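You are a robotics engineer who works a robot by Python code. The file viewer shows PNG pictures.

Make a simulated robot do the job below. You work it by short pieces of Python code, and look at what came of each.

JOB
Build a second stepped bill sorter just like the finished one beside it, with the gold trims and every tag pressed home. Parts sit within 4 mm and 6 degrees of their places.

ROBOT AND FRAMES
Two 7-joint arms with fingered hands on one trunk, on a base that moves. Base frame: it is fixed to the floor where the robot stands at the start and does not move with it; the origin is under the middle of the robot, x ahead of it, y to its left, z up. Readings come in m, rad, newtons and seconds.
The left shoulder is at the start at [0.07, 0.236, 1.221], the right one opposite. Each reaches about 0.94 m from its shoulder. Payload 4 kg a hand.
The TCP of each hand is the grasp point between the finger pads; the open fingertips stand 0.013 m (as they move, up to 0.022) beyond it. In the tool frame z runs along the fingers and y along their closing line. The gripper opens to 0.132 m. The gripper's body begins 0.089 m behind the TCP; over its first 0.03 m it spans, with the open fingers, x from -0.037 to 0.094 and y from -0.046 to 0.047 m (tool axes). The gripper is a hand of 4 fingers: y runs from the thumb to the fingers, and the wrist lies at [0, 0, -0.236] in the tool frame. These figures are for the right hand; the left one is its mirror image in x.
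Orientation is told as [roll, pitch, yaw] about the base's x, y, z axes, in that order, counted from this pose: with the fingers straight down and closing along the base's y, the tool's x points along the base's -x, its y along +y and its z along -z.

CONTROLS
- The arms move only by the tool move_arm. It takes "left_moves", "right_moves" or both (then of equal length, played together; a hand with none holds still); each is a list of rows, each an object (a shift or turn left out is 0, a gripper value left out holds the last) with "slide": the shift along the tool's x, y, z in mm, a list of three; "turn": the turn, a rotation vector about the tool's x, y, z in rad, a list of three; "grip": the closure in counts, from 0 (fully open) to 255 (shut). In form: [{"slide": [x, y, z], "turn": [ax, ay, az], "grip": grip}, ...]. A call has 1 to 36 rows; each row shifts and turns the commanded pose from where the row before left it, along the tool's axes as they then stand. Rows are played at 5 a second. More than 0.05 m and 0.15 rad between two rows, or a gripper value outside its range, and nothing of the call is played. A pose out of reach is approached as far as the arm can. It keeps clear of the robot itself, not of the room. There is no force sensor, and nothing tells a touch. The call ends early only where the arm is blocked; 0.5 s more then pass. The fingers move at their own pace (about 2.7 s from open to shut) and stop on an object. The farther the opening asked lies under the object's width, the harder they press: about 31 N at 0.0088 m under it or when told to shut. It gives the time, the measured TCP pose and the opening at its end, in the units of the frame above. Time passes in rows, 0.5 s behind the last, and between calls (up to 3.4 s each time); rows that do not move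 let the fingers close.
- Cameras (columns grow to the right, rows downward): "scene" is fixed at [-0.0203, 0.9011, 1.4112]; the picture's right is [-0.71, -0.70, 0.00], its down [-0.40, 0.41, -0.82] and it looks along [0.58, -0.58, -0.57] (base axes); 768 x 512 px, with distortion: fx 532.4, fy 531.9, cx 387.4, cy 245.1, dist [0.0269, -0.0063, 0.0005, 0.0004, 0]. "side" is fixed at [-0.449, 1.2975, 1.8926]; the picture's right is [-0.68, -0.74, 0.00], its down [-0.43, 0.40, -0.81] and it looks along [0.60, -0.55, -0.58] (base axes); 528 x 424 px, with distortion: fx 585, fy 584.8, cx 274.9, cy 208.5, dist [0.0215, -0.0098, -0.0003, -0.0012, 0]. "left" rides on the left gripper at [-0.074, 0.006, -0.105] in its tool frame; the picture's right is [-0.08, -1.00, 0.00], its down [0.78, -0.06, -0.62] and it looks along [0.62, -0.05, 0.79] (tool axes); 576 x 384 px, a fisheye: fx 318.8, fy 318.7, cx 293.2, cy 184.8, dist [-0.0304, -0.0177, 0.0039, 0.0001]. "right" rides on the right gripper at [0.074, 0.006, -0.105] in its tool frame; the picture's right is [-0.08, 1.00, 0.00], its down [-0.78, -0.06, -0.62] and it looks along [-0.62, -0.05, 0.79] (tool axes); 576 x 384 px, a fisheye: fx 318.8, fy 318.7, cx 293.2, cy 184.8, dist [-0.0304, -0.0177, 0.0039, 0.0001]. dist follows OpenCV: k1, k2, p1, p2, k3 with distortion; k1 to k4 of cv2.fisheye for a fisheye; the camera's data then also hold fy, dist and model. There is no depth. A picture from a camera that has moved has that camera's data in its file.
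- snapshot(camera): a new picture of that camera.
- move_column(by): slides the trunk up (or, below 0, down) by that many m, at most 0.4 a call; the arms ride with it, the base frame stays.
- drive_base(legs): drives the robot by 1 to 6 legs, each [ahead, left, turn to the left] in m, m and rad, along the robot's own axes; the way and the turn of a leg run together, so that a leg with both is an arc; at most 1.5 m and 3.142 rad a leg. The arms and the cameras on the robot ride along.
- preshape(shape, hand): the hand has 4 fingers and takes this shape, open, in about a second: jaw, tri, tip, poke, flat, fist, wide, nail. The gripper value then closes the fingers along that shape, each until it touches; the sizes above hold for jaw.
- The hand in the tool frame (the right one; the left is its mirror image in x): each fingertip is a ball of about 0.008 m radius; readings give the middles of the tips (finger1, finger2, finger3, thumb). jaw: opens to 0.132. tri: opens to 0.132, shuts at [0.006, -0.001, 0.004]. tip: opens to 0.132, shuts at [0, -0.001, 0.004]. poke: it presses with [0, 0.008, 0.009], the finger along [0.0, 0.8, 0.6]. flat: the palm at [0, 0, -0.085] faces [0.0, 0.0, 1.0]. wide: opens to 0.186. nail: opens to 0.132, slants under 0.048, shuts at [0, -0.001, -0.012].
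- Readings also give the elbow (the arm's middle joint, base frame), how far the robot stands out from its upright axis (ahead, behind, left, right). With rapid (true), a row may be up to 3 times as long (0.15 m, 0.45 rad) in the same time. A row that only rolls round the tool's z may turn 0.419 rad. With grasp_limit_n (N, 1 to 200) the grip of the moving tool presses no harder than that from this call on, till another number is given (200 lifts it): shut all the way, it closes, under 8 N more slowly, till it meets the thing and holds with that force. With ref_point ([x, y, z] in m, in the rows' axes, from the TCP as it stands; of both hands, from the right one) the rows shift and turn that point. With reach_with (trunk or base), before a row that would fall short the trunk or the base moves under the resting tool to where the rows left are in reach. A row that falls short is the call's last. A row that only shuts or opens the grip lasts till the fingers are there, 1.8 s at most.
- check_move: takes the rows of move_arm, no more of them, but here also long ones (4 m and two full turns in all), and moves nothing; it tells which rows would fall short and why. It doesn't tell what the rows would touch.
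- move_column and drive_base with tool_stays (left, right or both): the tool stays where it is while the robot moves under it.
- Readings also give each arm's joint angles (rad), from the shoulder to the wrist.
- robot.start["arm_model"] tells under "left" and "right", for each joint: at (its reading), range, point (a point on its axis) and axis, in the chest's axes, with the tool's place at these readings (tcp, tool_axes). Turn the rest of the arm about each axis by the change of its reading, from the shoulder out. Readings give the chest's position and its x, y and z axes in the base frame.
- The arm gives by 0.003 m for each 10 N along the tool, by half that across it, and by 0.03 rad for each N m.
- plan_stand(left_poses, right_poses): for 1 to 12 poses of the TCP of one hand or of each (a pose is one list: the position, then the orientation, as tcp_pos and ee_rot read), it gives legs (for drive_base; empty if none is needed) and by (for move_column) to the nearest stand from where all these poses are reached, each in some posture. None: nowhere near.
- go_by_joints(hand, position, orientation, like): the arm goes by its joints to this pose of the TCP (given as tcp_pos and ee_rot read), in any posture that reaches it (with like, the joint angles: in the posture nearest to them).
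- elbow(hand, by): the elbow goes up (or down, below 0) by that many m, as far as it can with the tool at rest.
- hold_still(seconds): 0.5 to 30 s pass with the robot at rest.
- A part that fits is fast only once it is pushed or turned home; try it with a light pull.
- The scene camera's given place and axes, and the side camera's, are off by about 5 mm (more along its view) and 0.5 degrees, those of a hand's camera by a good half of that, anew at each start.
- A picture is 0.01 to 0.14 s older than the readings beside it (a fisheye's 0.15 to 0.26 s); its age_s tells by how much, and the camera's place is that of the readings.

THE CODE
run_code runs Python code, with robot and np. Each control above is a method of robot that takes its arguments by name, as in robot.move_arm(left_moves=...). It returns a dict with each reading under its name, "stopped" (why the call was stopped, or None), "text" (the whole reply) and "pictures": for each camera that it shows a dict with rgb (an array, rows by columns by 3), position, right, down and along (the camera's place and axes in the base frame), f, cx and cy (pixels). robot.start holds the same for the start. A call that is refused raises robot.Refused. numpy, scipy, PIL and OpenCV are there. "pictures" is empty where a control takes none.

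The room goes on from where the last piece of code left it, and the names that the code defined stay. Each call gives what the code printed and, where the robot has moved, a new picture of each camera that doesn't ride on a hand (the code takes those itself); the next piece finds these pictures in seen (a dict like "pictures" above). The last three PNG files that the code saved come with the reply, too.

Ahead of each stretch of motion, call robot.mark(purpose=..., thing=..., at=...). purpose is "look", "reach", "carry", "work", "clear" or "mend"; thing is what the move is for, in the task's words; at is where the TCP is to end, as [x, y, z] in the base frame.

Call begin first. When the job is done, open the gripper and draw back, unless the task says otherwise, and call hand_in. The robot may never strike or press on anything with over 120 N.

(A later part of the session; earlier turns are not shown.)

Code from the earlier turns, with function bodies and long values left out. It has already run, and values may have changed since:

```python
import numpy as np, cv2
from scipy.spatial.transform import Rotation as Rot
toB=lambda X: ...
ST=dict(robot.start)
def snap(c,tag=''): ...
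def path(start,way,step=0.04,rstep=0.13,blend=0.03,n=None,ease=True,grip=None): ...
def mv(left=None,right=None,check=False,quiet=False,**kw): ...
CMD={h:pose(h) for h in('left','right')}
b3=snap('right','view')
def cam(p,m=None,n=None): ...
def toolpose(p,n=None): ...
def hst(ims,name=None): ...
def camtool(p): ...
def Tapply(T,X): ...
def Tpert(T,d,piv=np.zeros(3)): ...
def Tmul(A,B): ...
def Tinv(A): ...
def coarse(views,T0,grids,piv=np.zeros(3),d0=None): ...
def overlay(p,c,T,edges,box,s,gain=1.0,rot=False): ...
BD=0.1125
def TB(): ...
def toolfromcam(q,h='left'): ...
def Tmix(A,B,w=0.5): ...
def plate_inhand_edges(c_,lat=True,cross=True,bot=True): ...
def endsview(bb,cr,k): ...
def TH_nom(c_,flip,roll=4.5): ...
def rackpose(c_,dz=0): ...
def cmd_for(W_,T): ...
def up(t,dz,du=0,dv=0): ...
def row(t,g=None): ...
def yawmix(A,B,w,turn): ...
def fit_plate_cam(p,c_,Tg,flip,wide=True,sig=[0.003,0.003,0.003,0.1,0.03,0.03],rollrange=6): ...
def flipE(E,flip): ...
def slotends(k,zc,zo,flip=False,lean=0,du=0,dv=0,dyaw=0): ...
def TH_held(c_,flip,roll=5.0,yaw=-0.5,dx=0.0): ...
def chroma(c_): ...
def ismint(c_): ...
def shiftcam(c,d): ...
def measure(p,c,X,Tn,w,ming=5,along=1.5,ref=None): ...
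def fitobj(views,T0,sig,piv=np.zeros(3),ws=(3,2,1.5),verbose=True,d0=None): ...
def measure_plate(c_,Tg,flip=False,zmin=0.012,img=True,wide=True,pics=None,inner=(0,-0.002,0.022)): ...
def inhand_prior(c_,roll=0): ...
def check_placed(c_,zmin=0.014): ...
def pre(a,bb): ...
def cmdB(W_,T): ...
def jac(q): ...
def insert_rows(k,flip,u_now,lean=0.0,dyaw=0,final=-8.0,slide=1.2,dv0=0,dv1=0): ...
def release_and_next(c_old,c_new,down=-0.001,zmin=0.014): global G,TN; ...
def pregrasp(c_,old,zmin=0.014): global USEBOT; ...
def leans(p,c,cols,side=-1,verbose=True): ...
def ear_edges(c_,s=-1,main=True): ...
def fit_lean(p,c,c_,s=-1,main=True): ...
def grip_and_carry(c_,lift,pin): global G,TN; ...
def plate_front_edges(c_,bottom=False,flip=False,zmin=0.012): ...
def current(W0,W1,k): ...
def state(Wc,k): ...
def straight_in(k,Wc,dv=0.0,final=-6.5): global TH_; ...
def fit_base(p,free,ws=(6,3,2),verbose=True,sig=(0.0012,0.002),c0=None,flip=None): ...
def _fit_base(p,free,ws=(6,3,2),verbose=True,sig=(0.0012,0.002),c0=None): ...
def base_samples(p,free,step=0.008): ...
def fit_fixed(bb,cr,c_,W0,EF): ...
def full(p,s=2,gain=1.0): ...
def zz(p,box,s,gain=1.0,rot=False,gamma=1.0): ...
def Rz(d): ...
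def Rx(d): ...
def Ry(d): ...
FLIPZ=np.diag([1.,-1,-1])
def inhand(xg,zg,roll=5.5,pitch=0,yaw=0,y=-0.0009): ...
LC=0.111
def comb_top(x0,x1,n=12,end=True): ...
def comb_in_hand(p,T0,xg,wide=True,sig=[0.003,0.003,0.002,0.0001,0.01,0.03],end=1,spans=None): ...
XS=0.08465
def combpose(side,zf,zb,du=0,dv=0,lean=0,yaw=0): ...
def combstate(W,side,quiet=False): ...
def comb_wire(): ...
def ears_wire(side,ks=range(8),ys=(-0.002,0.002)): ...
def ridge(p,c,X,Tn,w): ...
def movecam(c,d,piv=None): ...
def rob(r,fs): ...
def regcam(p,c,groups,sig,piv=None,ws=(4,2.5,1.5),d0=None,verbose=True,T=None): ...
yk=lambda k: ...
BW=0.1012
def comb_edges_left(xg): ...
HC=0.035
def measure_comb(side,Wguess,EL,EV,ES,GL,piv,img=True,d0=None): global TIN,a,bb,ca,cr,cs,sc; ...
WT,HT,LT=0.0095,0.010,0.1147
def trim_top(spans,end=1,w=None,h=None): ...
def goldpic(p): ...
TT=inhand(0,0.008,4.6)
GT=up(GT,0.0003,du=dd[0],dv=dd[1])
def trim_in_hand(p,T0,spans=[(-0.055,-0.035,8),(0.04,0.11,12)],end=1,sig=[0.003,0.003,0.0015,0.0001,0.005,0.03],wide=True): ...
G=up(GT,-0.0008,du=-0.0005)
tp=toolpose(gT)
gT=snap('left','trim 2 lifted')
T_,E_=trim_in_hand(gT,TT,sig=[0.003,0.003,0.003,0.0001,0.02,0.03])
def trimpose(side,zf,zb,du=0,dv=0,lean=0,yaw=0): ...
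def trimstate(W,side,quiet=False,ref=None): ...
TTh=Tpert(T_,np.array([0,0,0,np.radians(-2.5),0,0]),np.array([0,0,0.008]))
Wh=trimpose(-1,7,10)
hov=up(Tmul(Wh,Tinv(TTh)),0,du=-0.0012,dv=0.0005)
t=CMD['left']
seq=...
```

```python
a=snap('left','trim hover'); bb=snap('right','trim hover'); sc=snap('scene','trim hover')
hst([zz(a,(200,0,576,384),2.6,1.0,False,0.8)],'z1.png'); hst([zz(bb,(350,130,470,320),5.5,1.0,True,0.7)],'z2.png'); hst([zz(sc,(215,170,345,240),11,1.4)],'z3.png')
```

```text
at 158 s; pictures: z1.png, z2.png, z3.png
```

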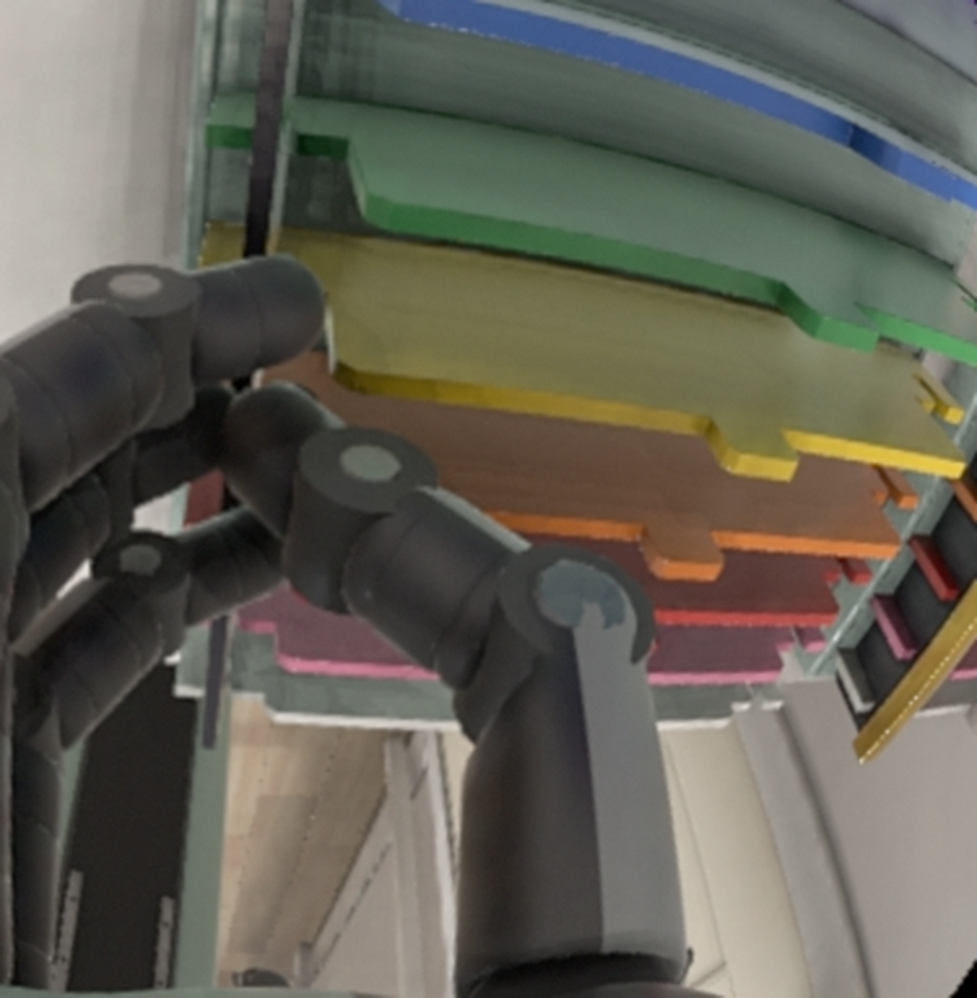

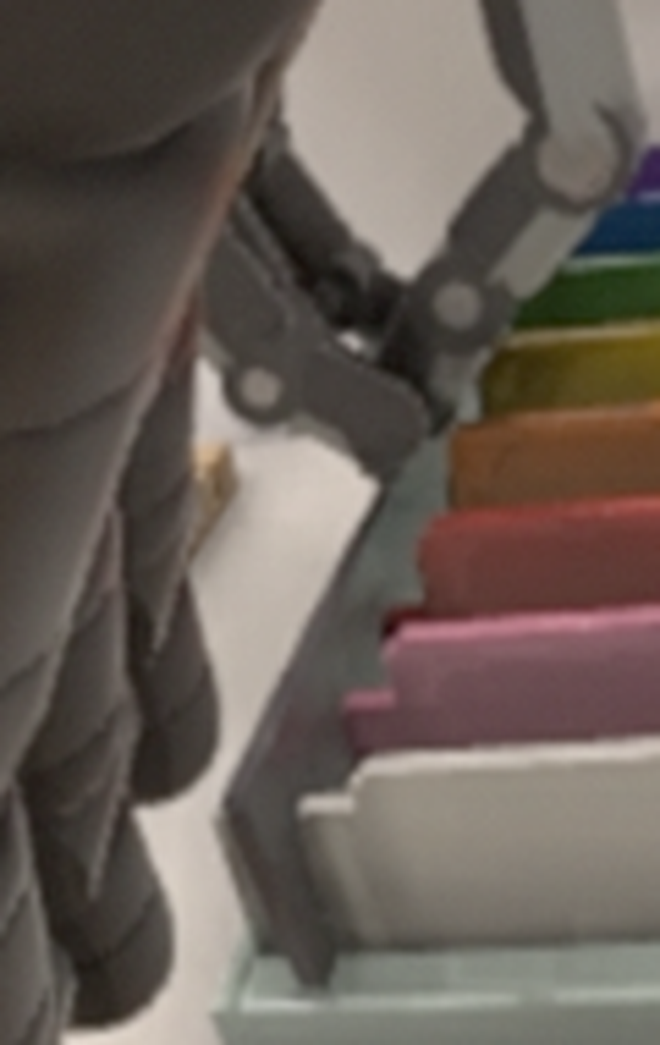

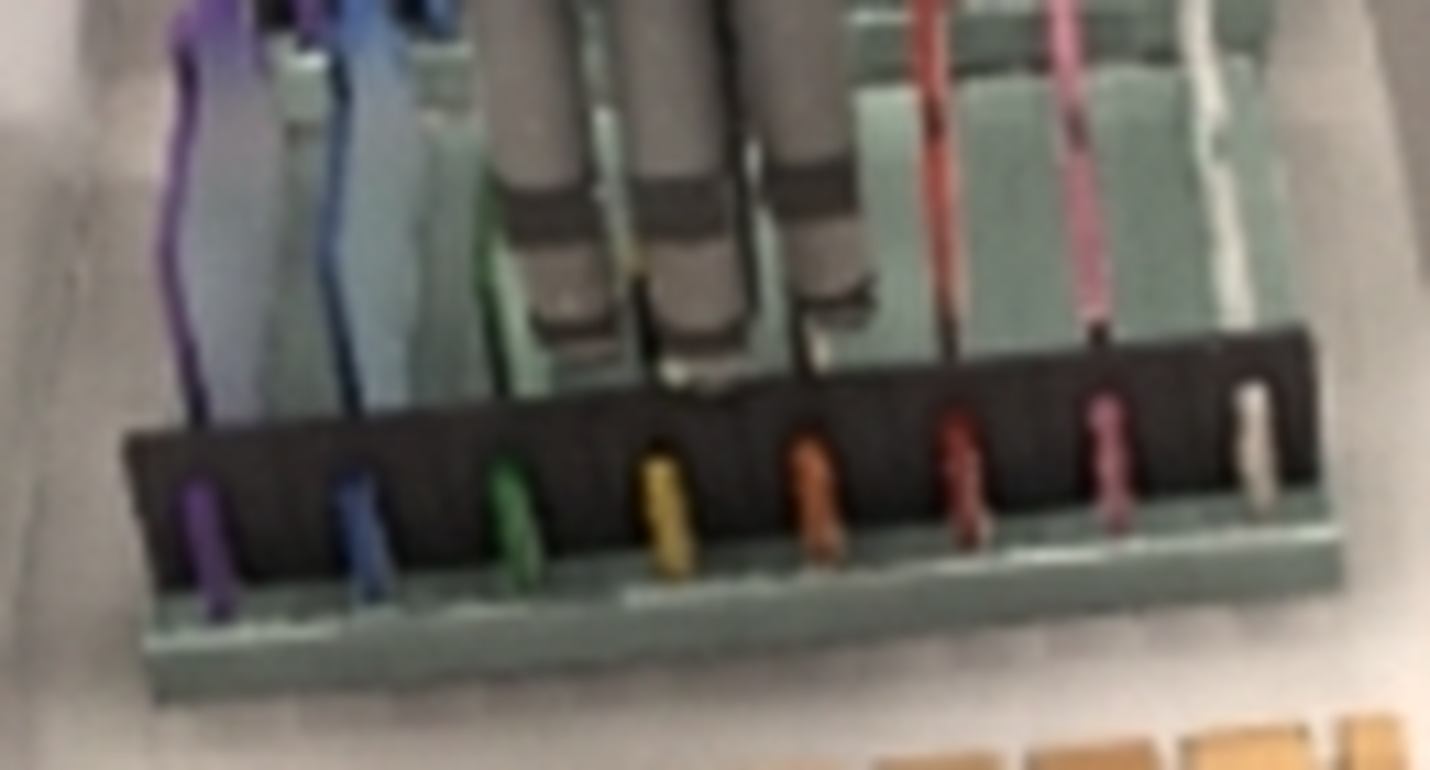

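```python
sd=snap('side','trim dropped')
hst([zz(sc,(190,310,400,410),7,1.3)],'z1.png'); hst([zz(sd,(175,255,295,315),12,1.3)],'z2.png')
hst([zz(a,(0,0,200,384),3,1.0,False,0.8)],'z3.png')
print(np.array(ST['left_fingertips']))
```

```text
[[-0.0226 -0.0008  0.003 ]
 [-0.0001  0.008   0.0062]
 [ 0.0233 -0.002   0.0027]
 [ 0.0005 -0.0038  0.0026]]
at 158 s; pictures: z1.png, z2.png, z3.png
```

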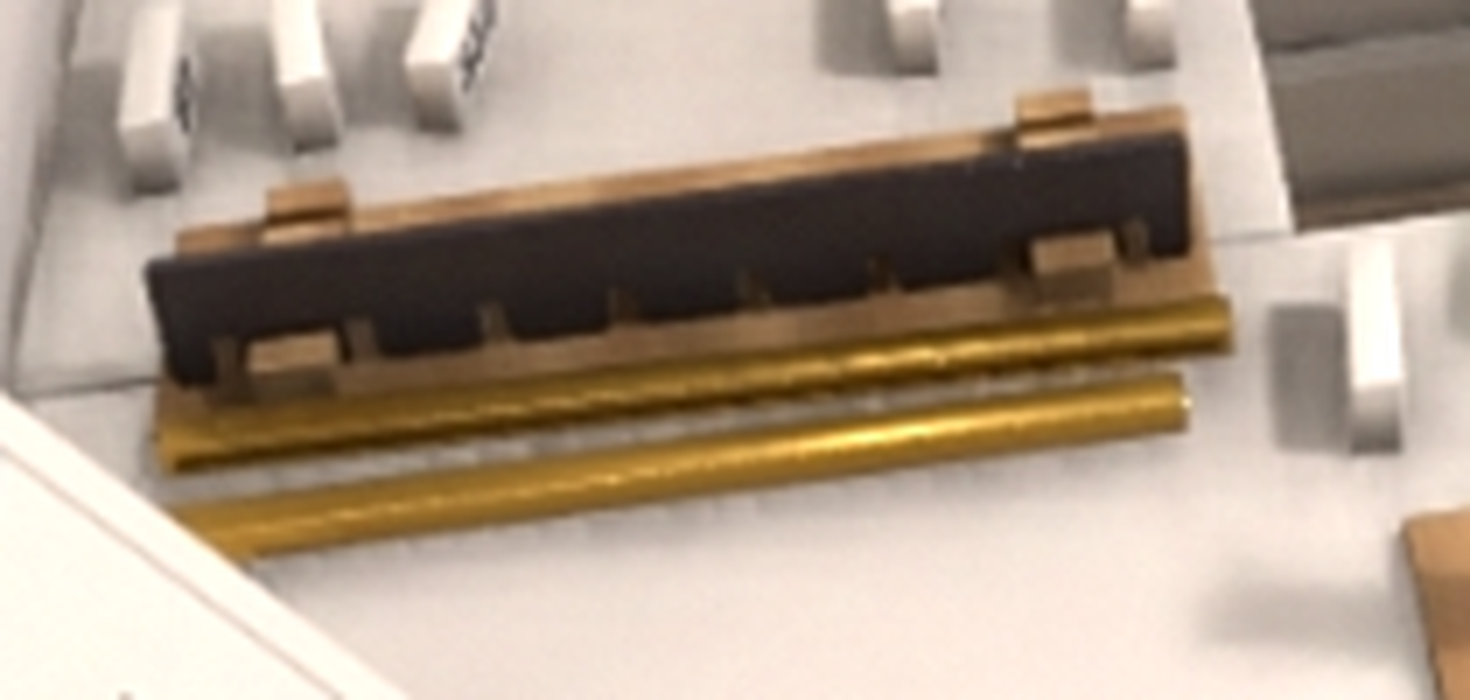

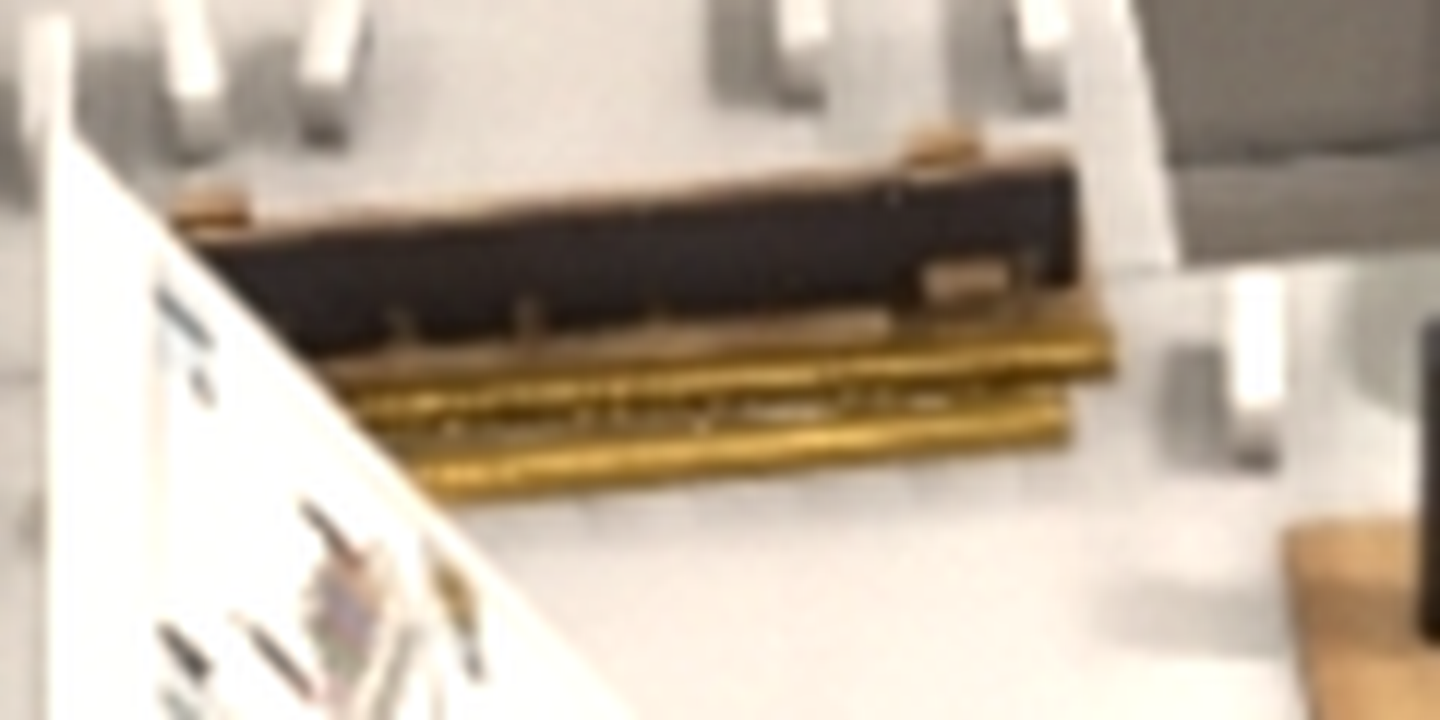

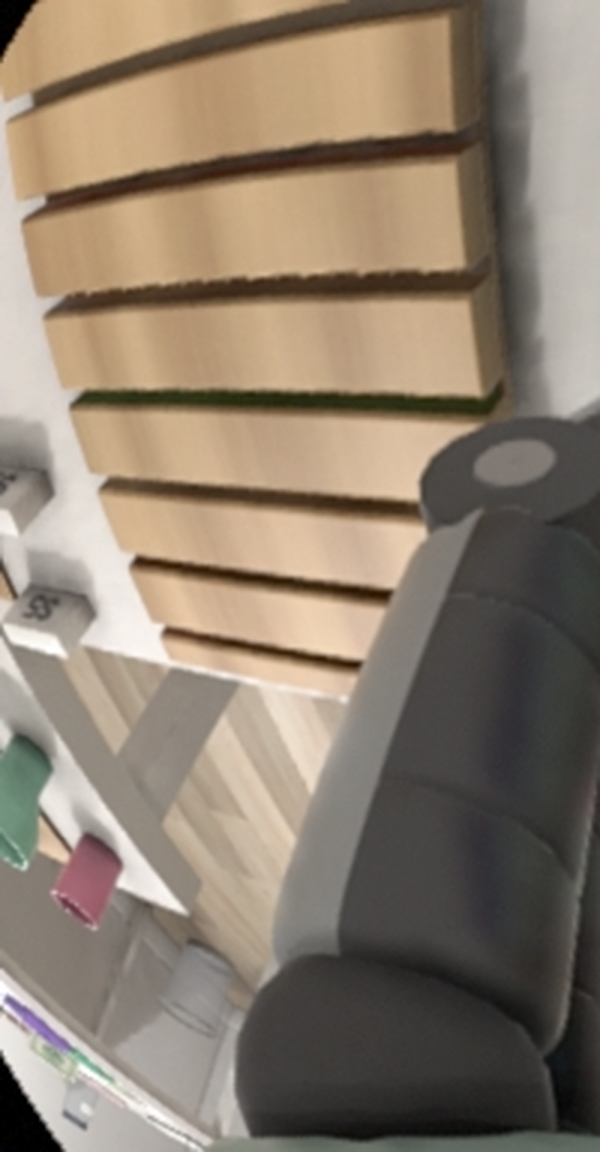

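```python
WB=(np.array([0.0665,0.785,0.8045]),Rz(89.3))
TCb=inhand(-0.028,HC-0.0062,5.5)
GB=Tmul(WB,Tinv(TCb)); print(GB)
t=CMD['left']
def yawpath(p0,R0,p1,R1,turn,n,lift=0.0,ease=True):
    out=[]
    w=np.ones(n); 
    if ease: w[0]=w[-1]=0.5
    s=np.cumsum(w)/w.sum()
    for f in s: out.append([p0+(p1-p0)*f+[0,0,lift*np.sin(np.pi*f)],yawmix(R0,R1,f,turn),None])
    return out
```

```text
(array([0.0666, 0.757 , 0.8379]), array([[ 0.0122,  0.9953,  0.0958],
       [ 0.9999, -0.0122, -0.0012],
       [ 0.    ,  0.0958, -0.9954]]))
at 158 s; pictures: none, as the robot has not moved
```

```python
def swing(start,pts,Rend,turn,n=None,step=0.042,rstep=0.145,f0=0.0,f1=1.0,blend=0.03,grip=None,gat=0):
    """positions along a rounded polyline; the turn runs between the fractions f0 and f1 of the rows"""
    P=np.array([start[0]]+[np.array(p,float) for p in pts]); Ltot=np.linalg.norm(np.diff(P,axis=0),axis=1).sum()
    if n is None: n=int(np.ceil(max(Ltot/step+1,abs(np.radians(turn))/rstep/(f1-f0)+1.2)))
    while True:
        sq=path((P[0],np.eye(3)),[(p,np.eye(3)) for p in P[1:]],step=0.04,blend=blend,n=n)
        w=np.ones(n); w[0]=w[-1]=0.5; s=np.cumsum(w)/w.sum()
        Rs=[yawmix(start[1],Rend,float(np.clip((f-f0)/(f1-f0),0,1)),turn) for f in s]
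        da=[np.linalg.norm(Rot.from_matrix(A.T@B).as_rotvec()) for A,B in zip([start[1]]+Rs[:-1],Rs)]
        dp=np.linalg.norm(np.diff(np.array([P[0]]+[r[0] for r in sq]),axis=0),axis=1)
        if max(da)<0.149 and dp.max()<0.049: break
        n+=1
    return [[r[0],R,grip if i==gat else None] for i,(r,R) in enumerate(zip(sq,Rs))]
hB=up(GB,0.055)
seq=[row(up(t,0.012,du=-0.004))]+swing(up(t,0.012,du=-0.004),[t[0]+[-0.04,-0.005,0.035],[0.12,0.757,0.912],hB[0]+[0.003,0,0.012]],GB[1],180,grip=237,gat=2)+[row(up(hB,0.004)),row(hB)]
print(len(seq)); r=mv(left=seq,check=True)
if 'every row is in reach' in r['text']:
    robot.mark(purpose='reach',thing='comb',at=list(toB(GB[0])))
    mv(left=seq,grasp_limit_n=22)
```

```text
26
every row is in reach
left fingertips at the last pose, as now bent (base frame): [[0.474, 0.563, 0.888], [0.495, 0.576, 0.886], [0.5, 0.601, 0.889], [0.485, 0.583, 0.889]]
left T [0.0653 0.7571 0.8908] rpyT [  5.56  -0.17 -90.54] gap 0.0088 q [1.698, 1.669, -1.894, 1.836, -1.332, 0.017, 0.595] elb [-0.1   0.51  1.26]
   err mm [-1.3  0.1 -2.1] deg [-0.17 -0.06  0.17] rows 26 t 164.1
at 164 s; pictures: scene, side
```

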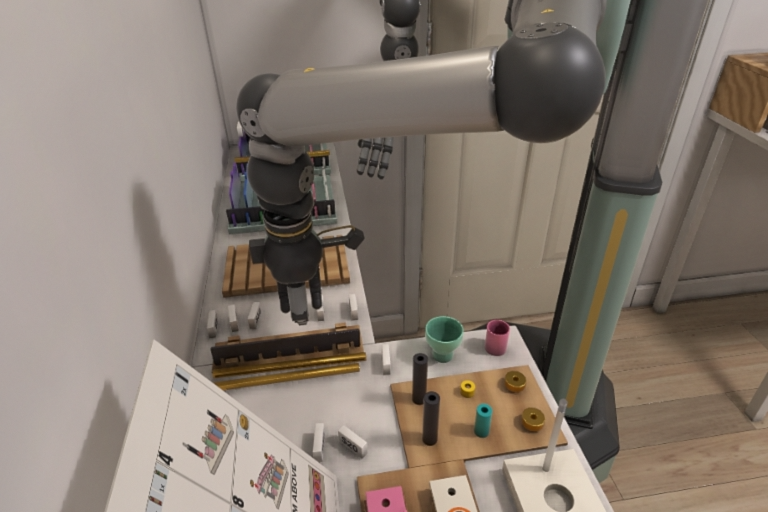

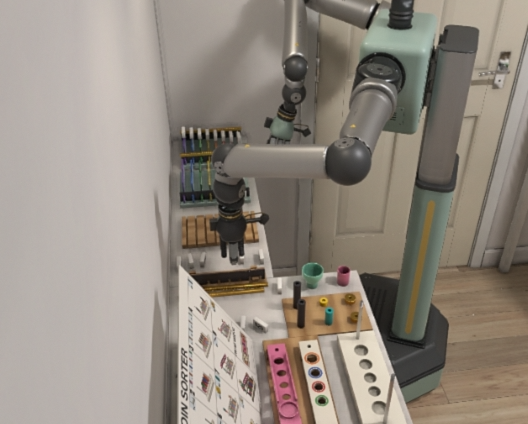

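```python
hB_=snap('left','over comb B')
hst([zz(hB_,(0,0,576,384),2.6,1.0,False,0.9)],'z1.png')
hst([zz(hB_,(300,0,440,160),7,1.0,False,0.8)],'z2.png')
```

```text
at 164 s; pictures: z1.png, z2.png
```

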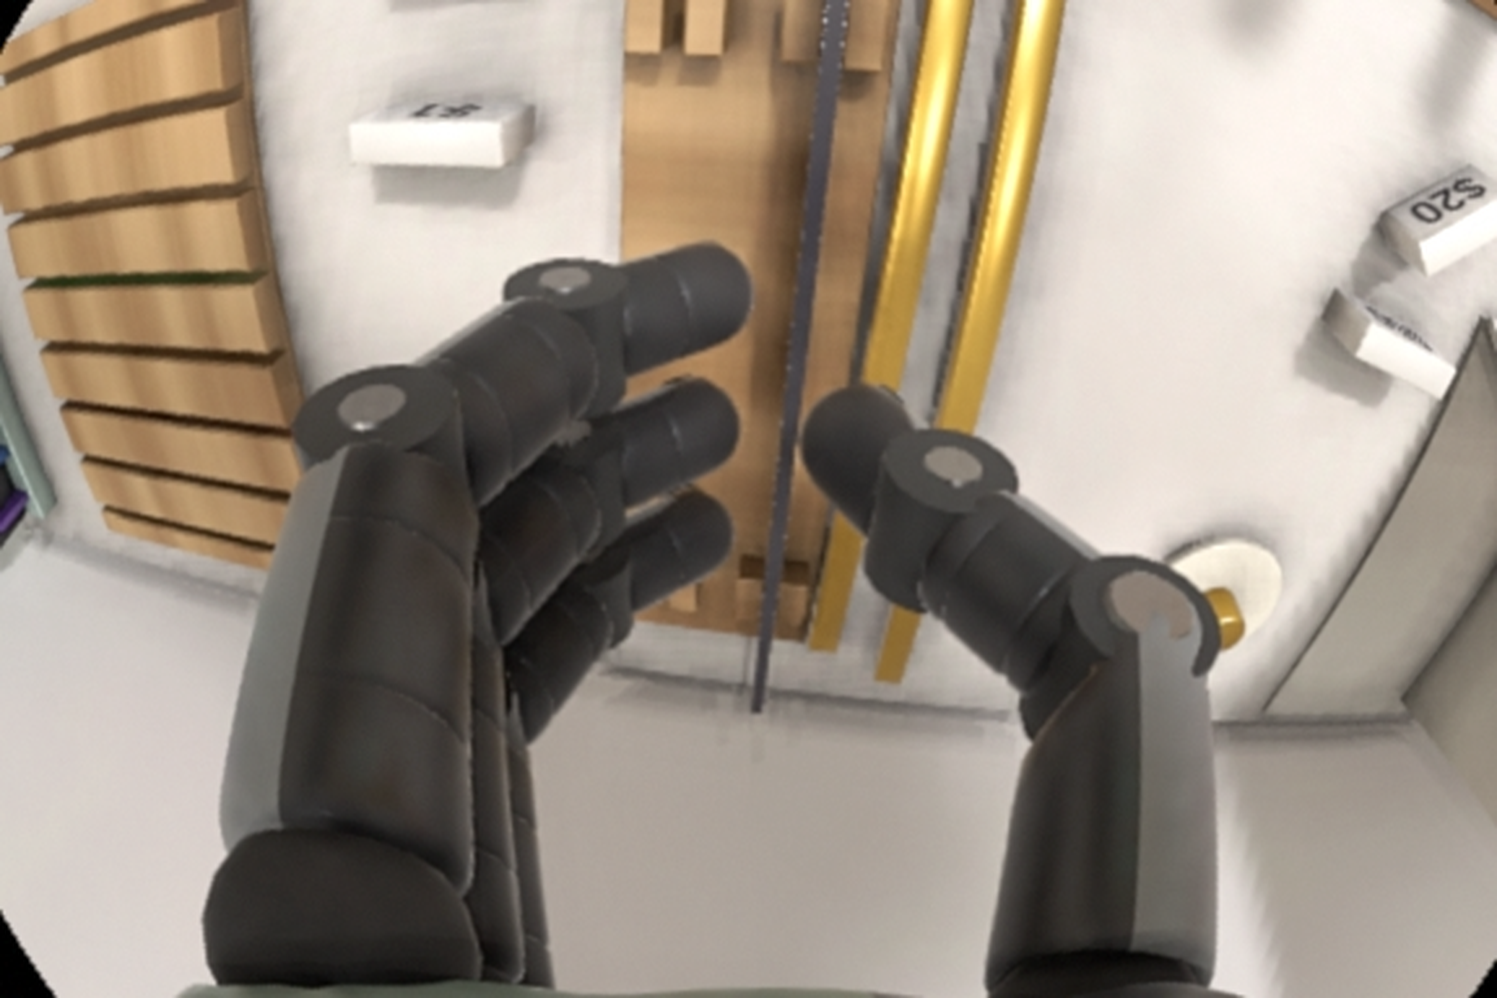

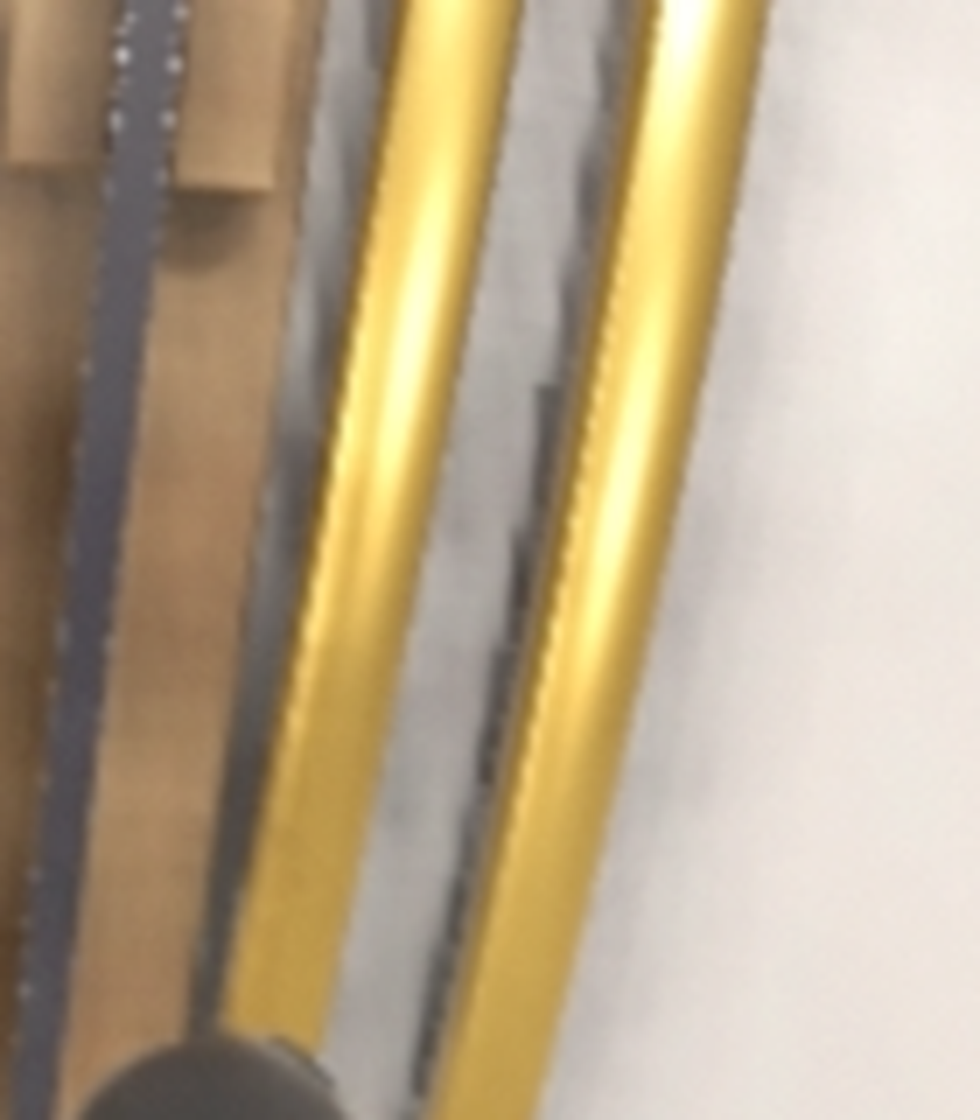

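```python
EB=comb_top(-0.07,-0.0,12)+comb_top(0.0,0.03,6)+comb_top(0.09,0.108,5)+[((LC,-0.001,HC),(LC,0.001,HC),3)]
WB0=(np.array([0.0665,0.785,0.8395-HC]),Rz(89.3))
d=coarse([(hB_,cam(hB_),EB,1)],WB0,{0:np.arange(-5,5.1,0.5)/1000,1:np.arange(-4,4.1,0.5)/1000,5:np.radians(np.arange(-2,2.1,0.3))})
WB1=fitobj([(hB_,cam(hB_),EB,0.4)],WB0,[0.005,0.005,0.0001,0.0001,0.0001,0.03],d0=d,ws=(2,1.5,1.5))
print(WB1[0],np.degrees(Rot.from_matrix(WB1[1]).as_euler('xyz')), CMD['left'][0]-toolpose(hB_)[0])
sc=snap('scene','over comb B')
hst([overlay(hB_,cam(hB_),WB1,EB,(270,0,350,290),3),zz(sc,(205,355,275,390),12,1.8)],'z1.png')
```

```text
pic 123 res [-0.0, -0.0, 0.6, -0.3, 0.4, -0.5, 0.0] rms 0.39
[0.0644 0.7846 0.8045] [-0.      0.     89.6226] [0.     0.0004 0.0013]
at 164 s; pictures: z1.png
```

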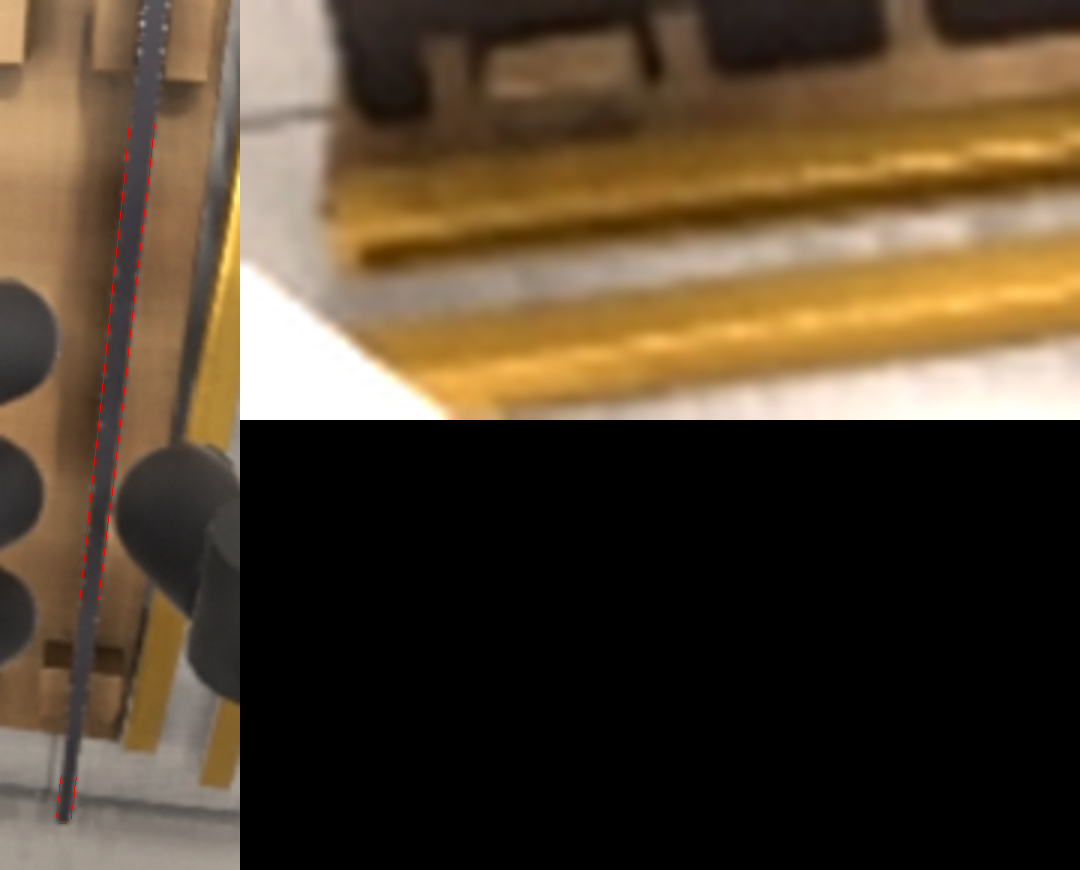

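```python
GB=Tmul(WB1,Tinv(TCb)); GB=(np.array([GB[0][0],GB[0][1]+0.0004,0.8368]),GB[1]); print(GB[0])
mv(left=[row(up(GB,0.042)),row(up(GB,0.024)),row(up(GB,0.010)),row(up(GB,0.003)),row(GB)]); print(np.array(ST['left_fingertips']))
```

```text
[0.0646 0.757  0.8368]
left T [0.0648 0.7567 0.8355] rpyT [  5.5   -0.17 -90.54] gap 0.0088 q [1.587, 1.618, -1.981, 1.777, -1.131, 0.0, 0.576] elb [-0.09  0.52  1.26]
   err mm [ 0.2 -0.3 -1.3] deg [-0.17  0.   -0.16] rows 5 t 165.4
[[-0.0235  0.012   0.0058]
 [-0.0003  0.0133  0.0051]
 [ 0.0234  0.0122  0.0056]
 [ 0.0007 -0.0145  0.0027]]
at 165 s; pictures: scene, side
```

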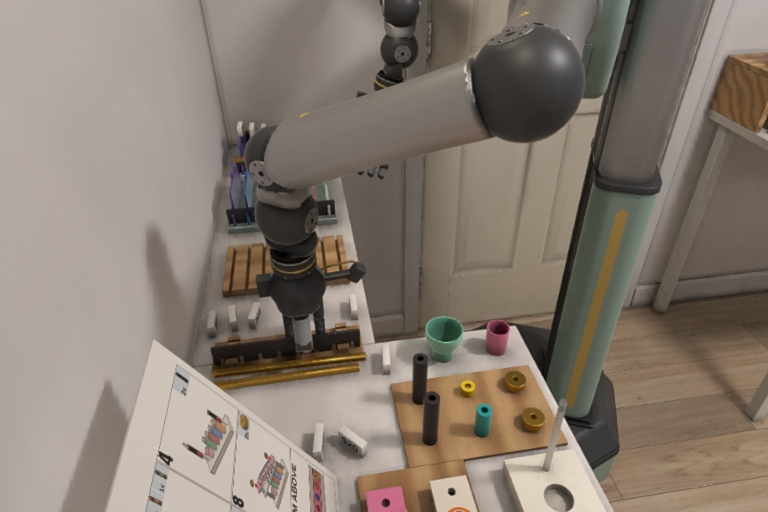

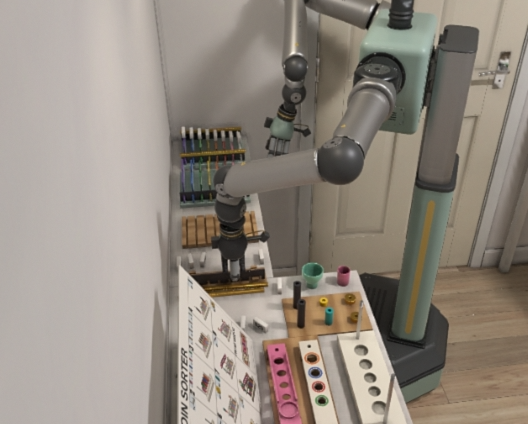

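```python
gB=snap('left','comb B pregrasp')
T_,E_=comb_in_hand(gB,inhand(-0.028,HC-0.0075,5.5),-0.028,sig=[0.003,0.003,0.001,0.0001,0.005,0.03],spans=[(-0.086,-0.063,8),(0.01,0.108,14)])
hst([overlay(gB,camtool(gB),T_,E_,(180,0,460,350),3,1.2)],'z1.png')
```

```text
pic 125 res [0.0, 0.1, 0.7, -0.1, -0.0] rms 0.69
 pinch [ 0.3 -1.8  3. ] rot [ 5.5   0.1  -0.07]
at 165 s; pictures: z1.png
```

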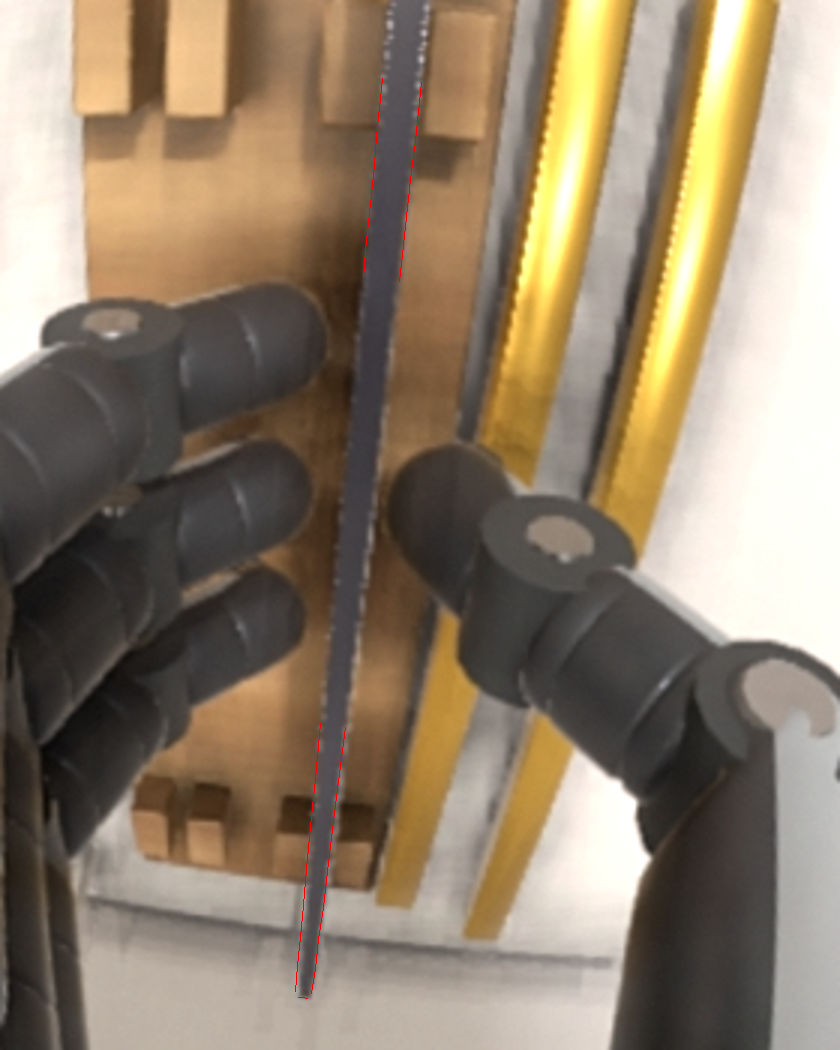

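```python
G=up(GB,-0.0004,du=-0.0007)
mv(left=[row(G),row(G,255)],grasp_limit_n=22,quiet=True); print('gap',ST['left_finger_gap'])
TC=inhand(-0.028,HC-0.0082,6.0,0,0.4)
hov=Tmul(combpose(1,33,41),Tinv(TC)); hov=up(hov,0,du=0.0005,dv=0.001); print(hov[0])
robot.mark(purpose='carry',thing='comb',at=list(toB(Tmul(combpose(1,0,0),Tinv(TC))[0])))
seq=[row(up(G,0.005)),row(up(G,0.018))]+path(up(G,0.018),[up(G,0.05,du=0.005),(np.array([0.38,0.758,0.952]),hov[1]),(np.array([hov[0][0]+0.003,0.758,0.952]),hov[1]),up(hov,0.016)],step=0.042,blend=0.02,ease=False)+[row(up(hov,0.005)),row(hov),row(hov)]
r=mv(left=seq,check=True)
if 'every row is in reach' in r['text']: mv(left=seq)
```

```text
gap 0.0003
[0.6188 0.756  0.8814]
every row is in reach
left fingertips at the last pose, as now bent (base frame): [[0.933, 0.241, 0.876], [0.947, 0.26, 0.877], [0.96, 0.279, 0.878], [0.933, 0.27, 0.876]]
left T [0.6201 0.7555 0.8789] rpyT [  5.9    2.18 -90.94] gap 0.0005 q [1.618, 0.244, -1.918, 1.382, -1.143, 0.063, 1.581] elb [0.32 0.7  1.28]
   err mm [ 1.3 -0.5 -2.5] deg [-0.17  0.09  0.07] rows 21 t 171.6
at 172 s; pictures: scene, side
```

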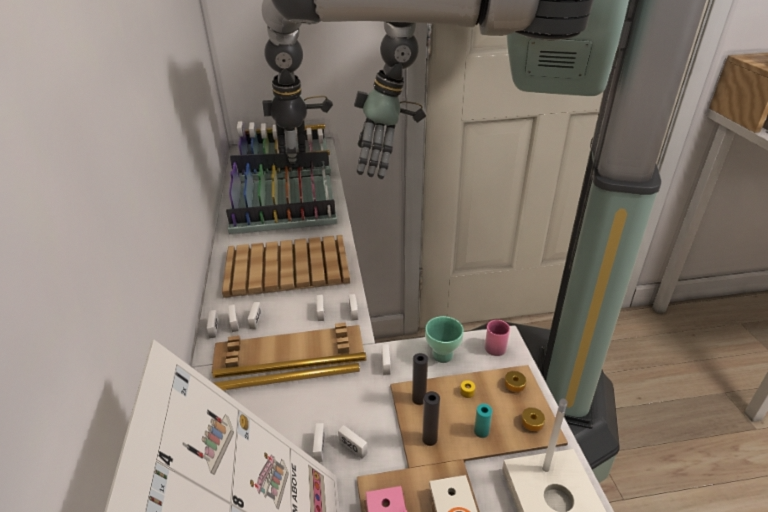

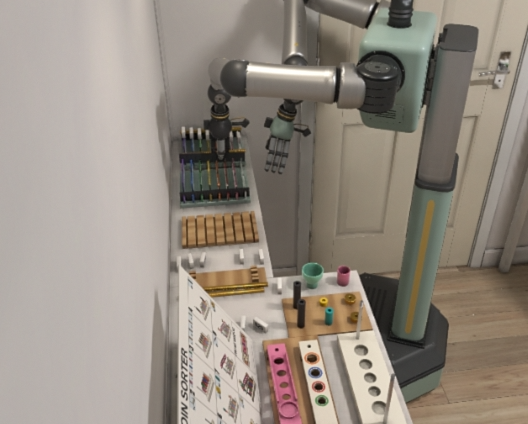

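```python
a=snap('left','comb B hover'); bb=snap('right','comb B hover'); sc=snap('scene','comb B hover')
Wg=Tmul(toolpose(a),TC); combstate(Wg,1); cr=cam(b3)|{'rgb':bb['rgb']}
hst([zz(a,(200,0,576,384),2.6,1.0,False,0.8)],'z1.png'); hst([overlay(bb,cr,Wg,comb_wire()[:3]+comb_wire()[28:31],(150,130,280,330),5,1.5,rot=True)],'z2.png'); hst([overlay(sc,cam(sc),Wg,comb_wire()[28:31],(225,125,345,205),11,1.4)],'z3.png')
```

```text
comb: {'uf': 0.53, 'vf': -0.41, 'zf': 32.22, 'ub': 0.34, 'vb': -0.56, 'zb': 39.88, 'lean': 0.08, 'yaw': 0.05}
at 172 s; pictures: z1.png, z2.png, z3.png
```

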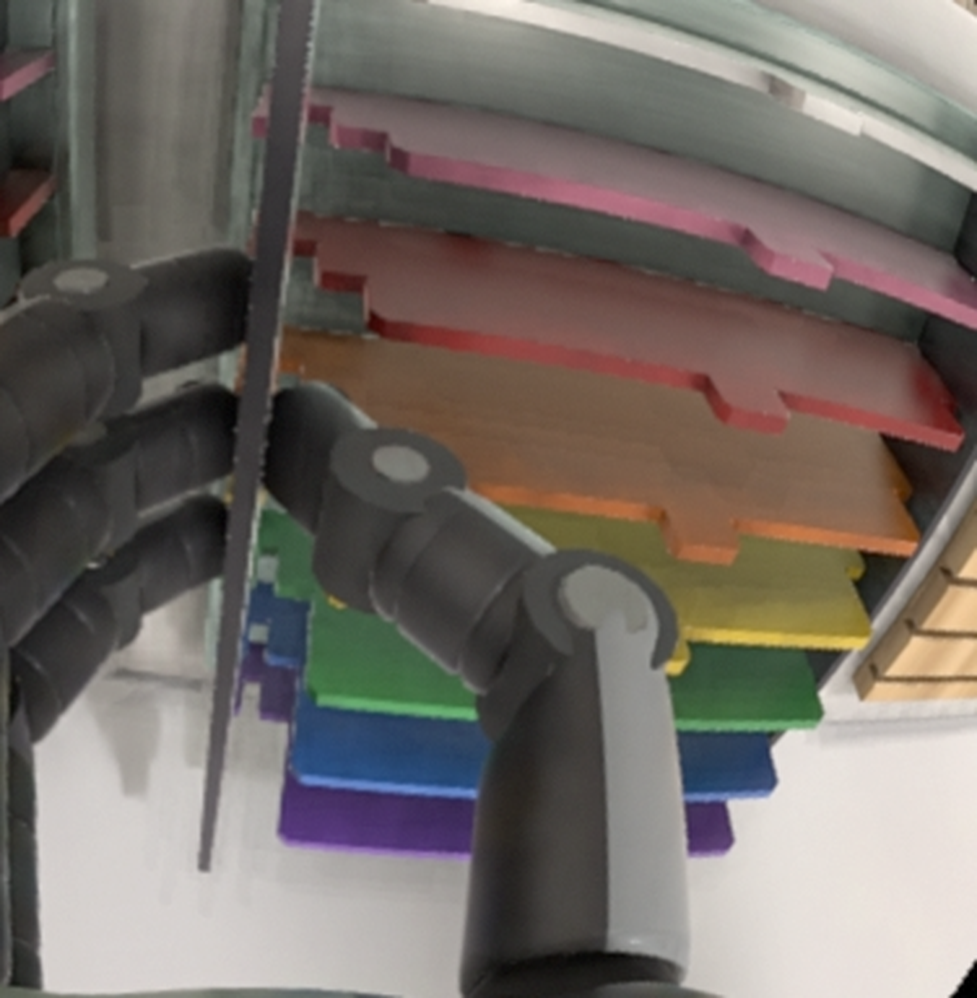

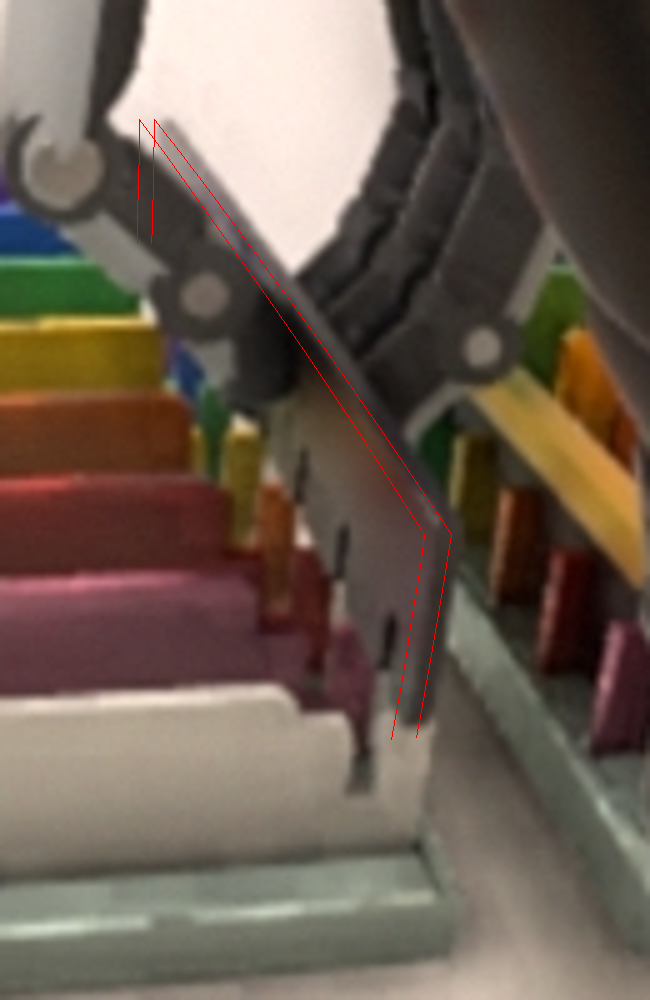

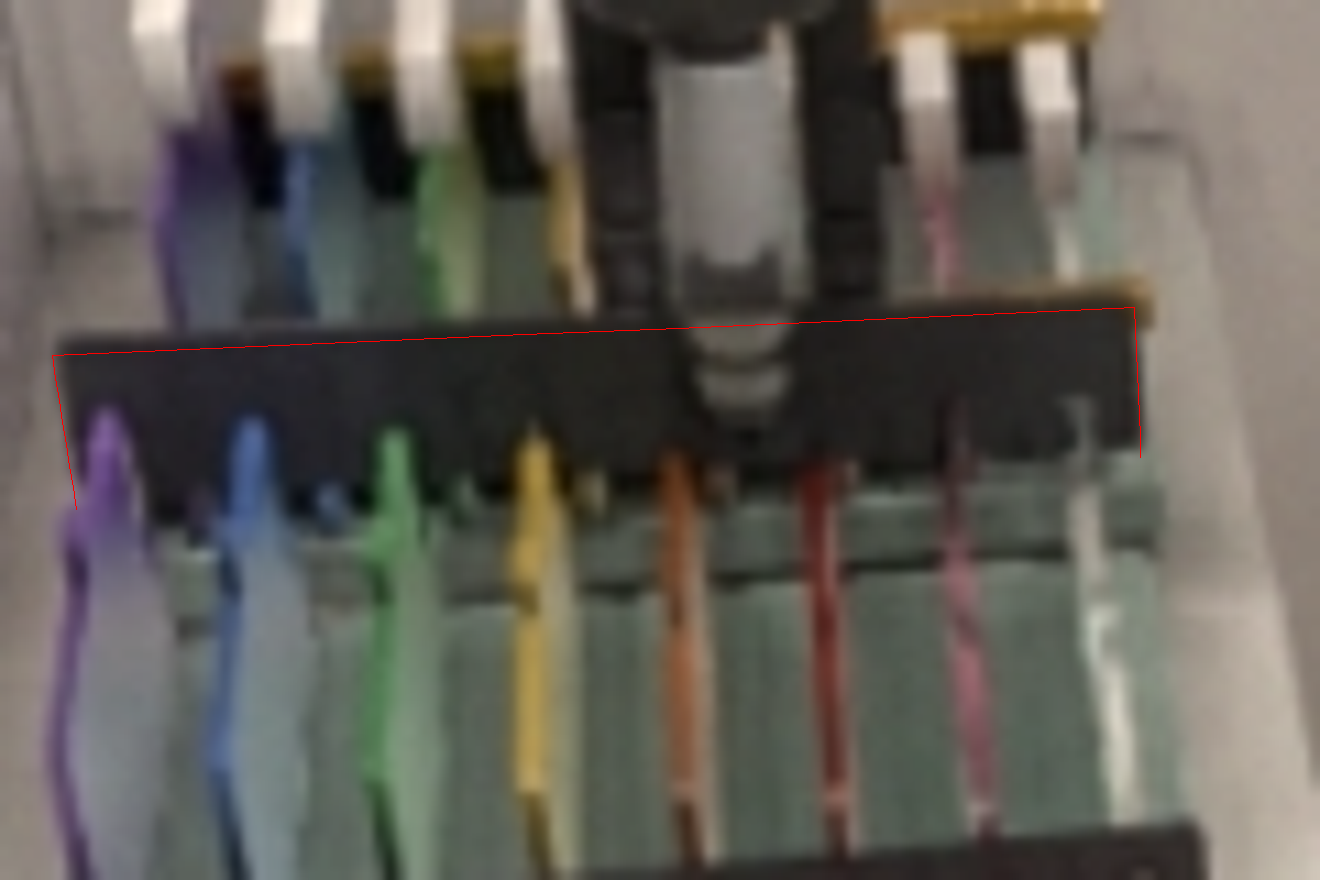

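```python
GR=[([((0.0963,yk(0)+0.008,0),(0.0963,yk(1)-0.008,0),5),((0.0963,yk(1)+0.010,0),(0.0963,yk(2)-0.004,0),4)],'ridge',0.4),
    ([((xa,yk(k)-0.0026,0),(xb,yk(k)-0.0026,0),8) for k,xa,xb in((1,0.075,0.0),(1,0.0,-0.075),(2,0.075,0.03),(2,-0.02,-0.075),(3,0.08,0.05))]+[((-0.02,-BD,0),(-0.09,-BD,0),8)],'edge',0.7)]
ca=regcam(a,cam(a),GR,[0.002,0.002,0.0012,0.004,0.004,0.005],piv=toolpose(a)[0]+[0,0,0.1],d0=[0.001,0,0,0,0,0])
hst([overlay(a,ca,[TB(),TB()],[GR[0][0]+GR[1][0]+[((BW,-0.09,0),(BW,0.11,0),1)],ears_wire(1,range(1,8),(-0.002,))],(270,0,576,330),4,1.3)],'z1.png')
```

```text
cam 126 d [-0.   -0.22 -2.51 -1.39 -0.25 -2.81]
     ridge [None, None] n 0
     edge [0.6, 0.5, -0.5, -0.2, -0.8, -0.8] n 45
at 172 s; pictures: z1.png
```

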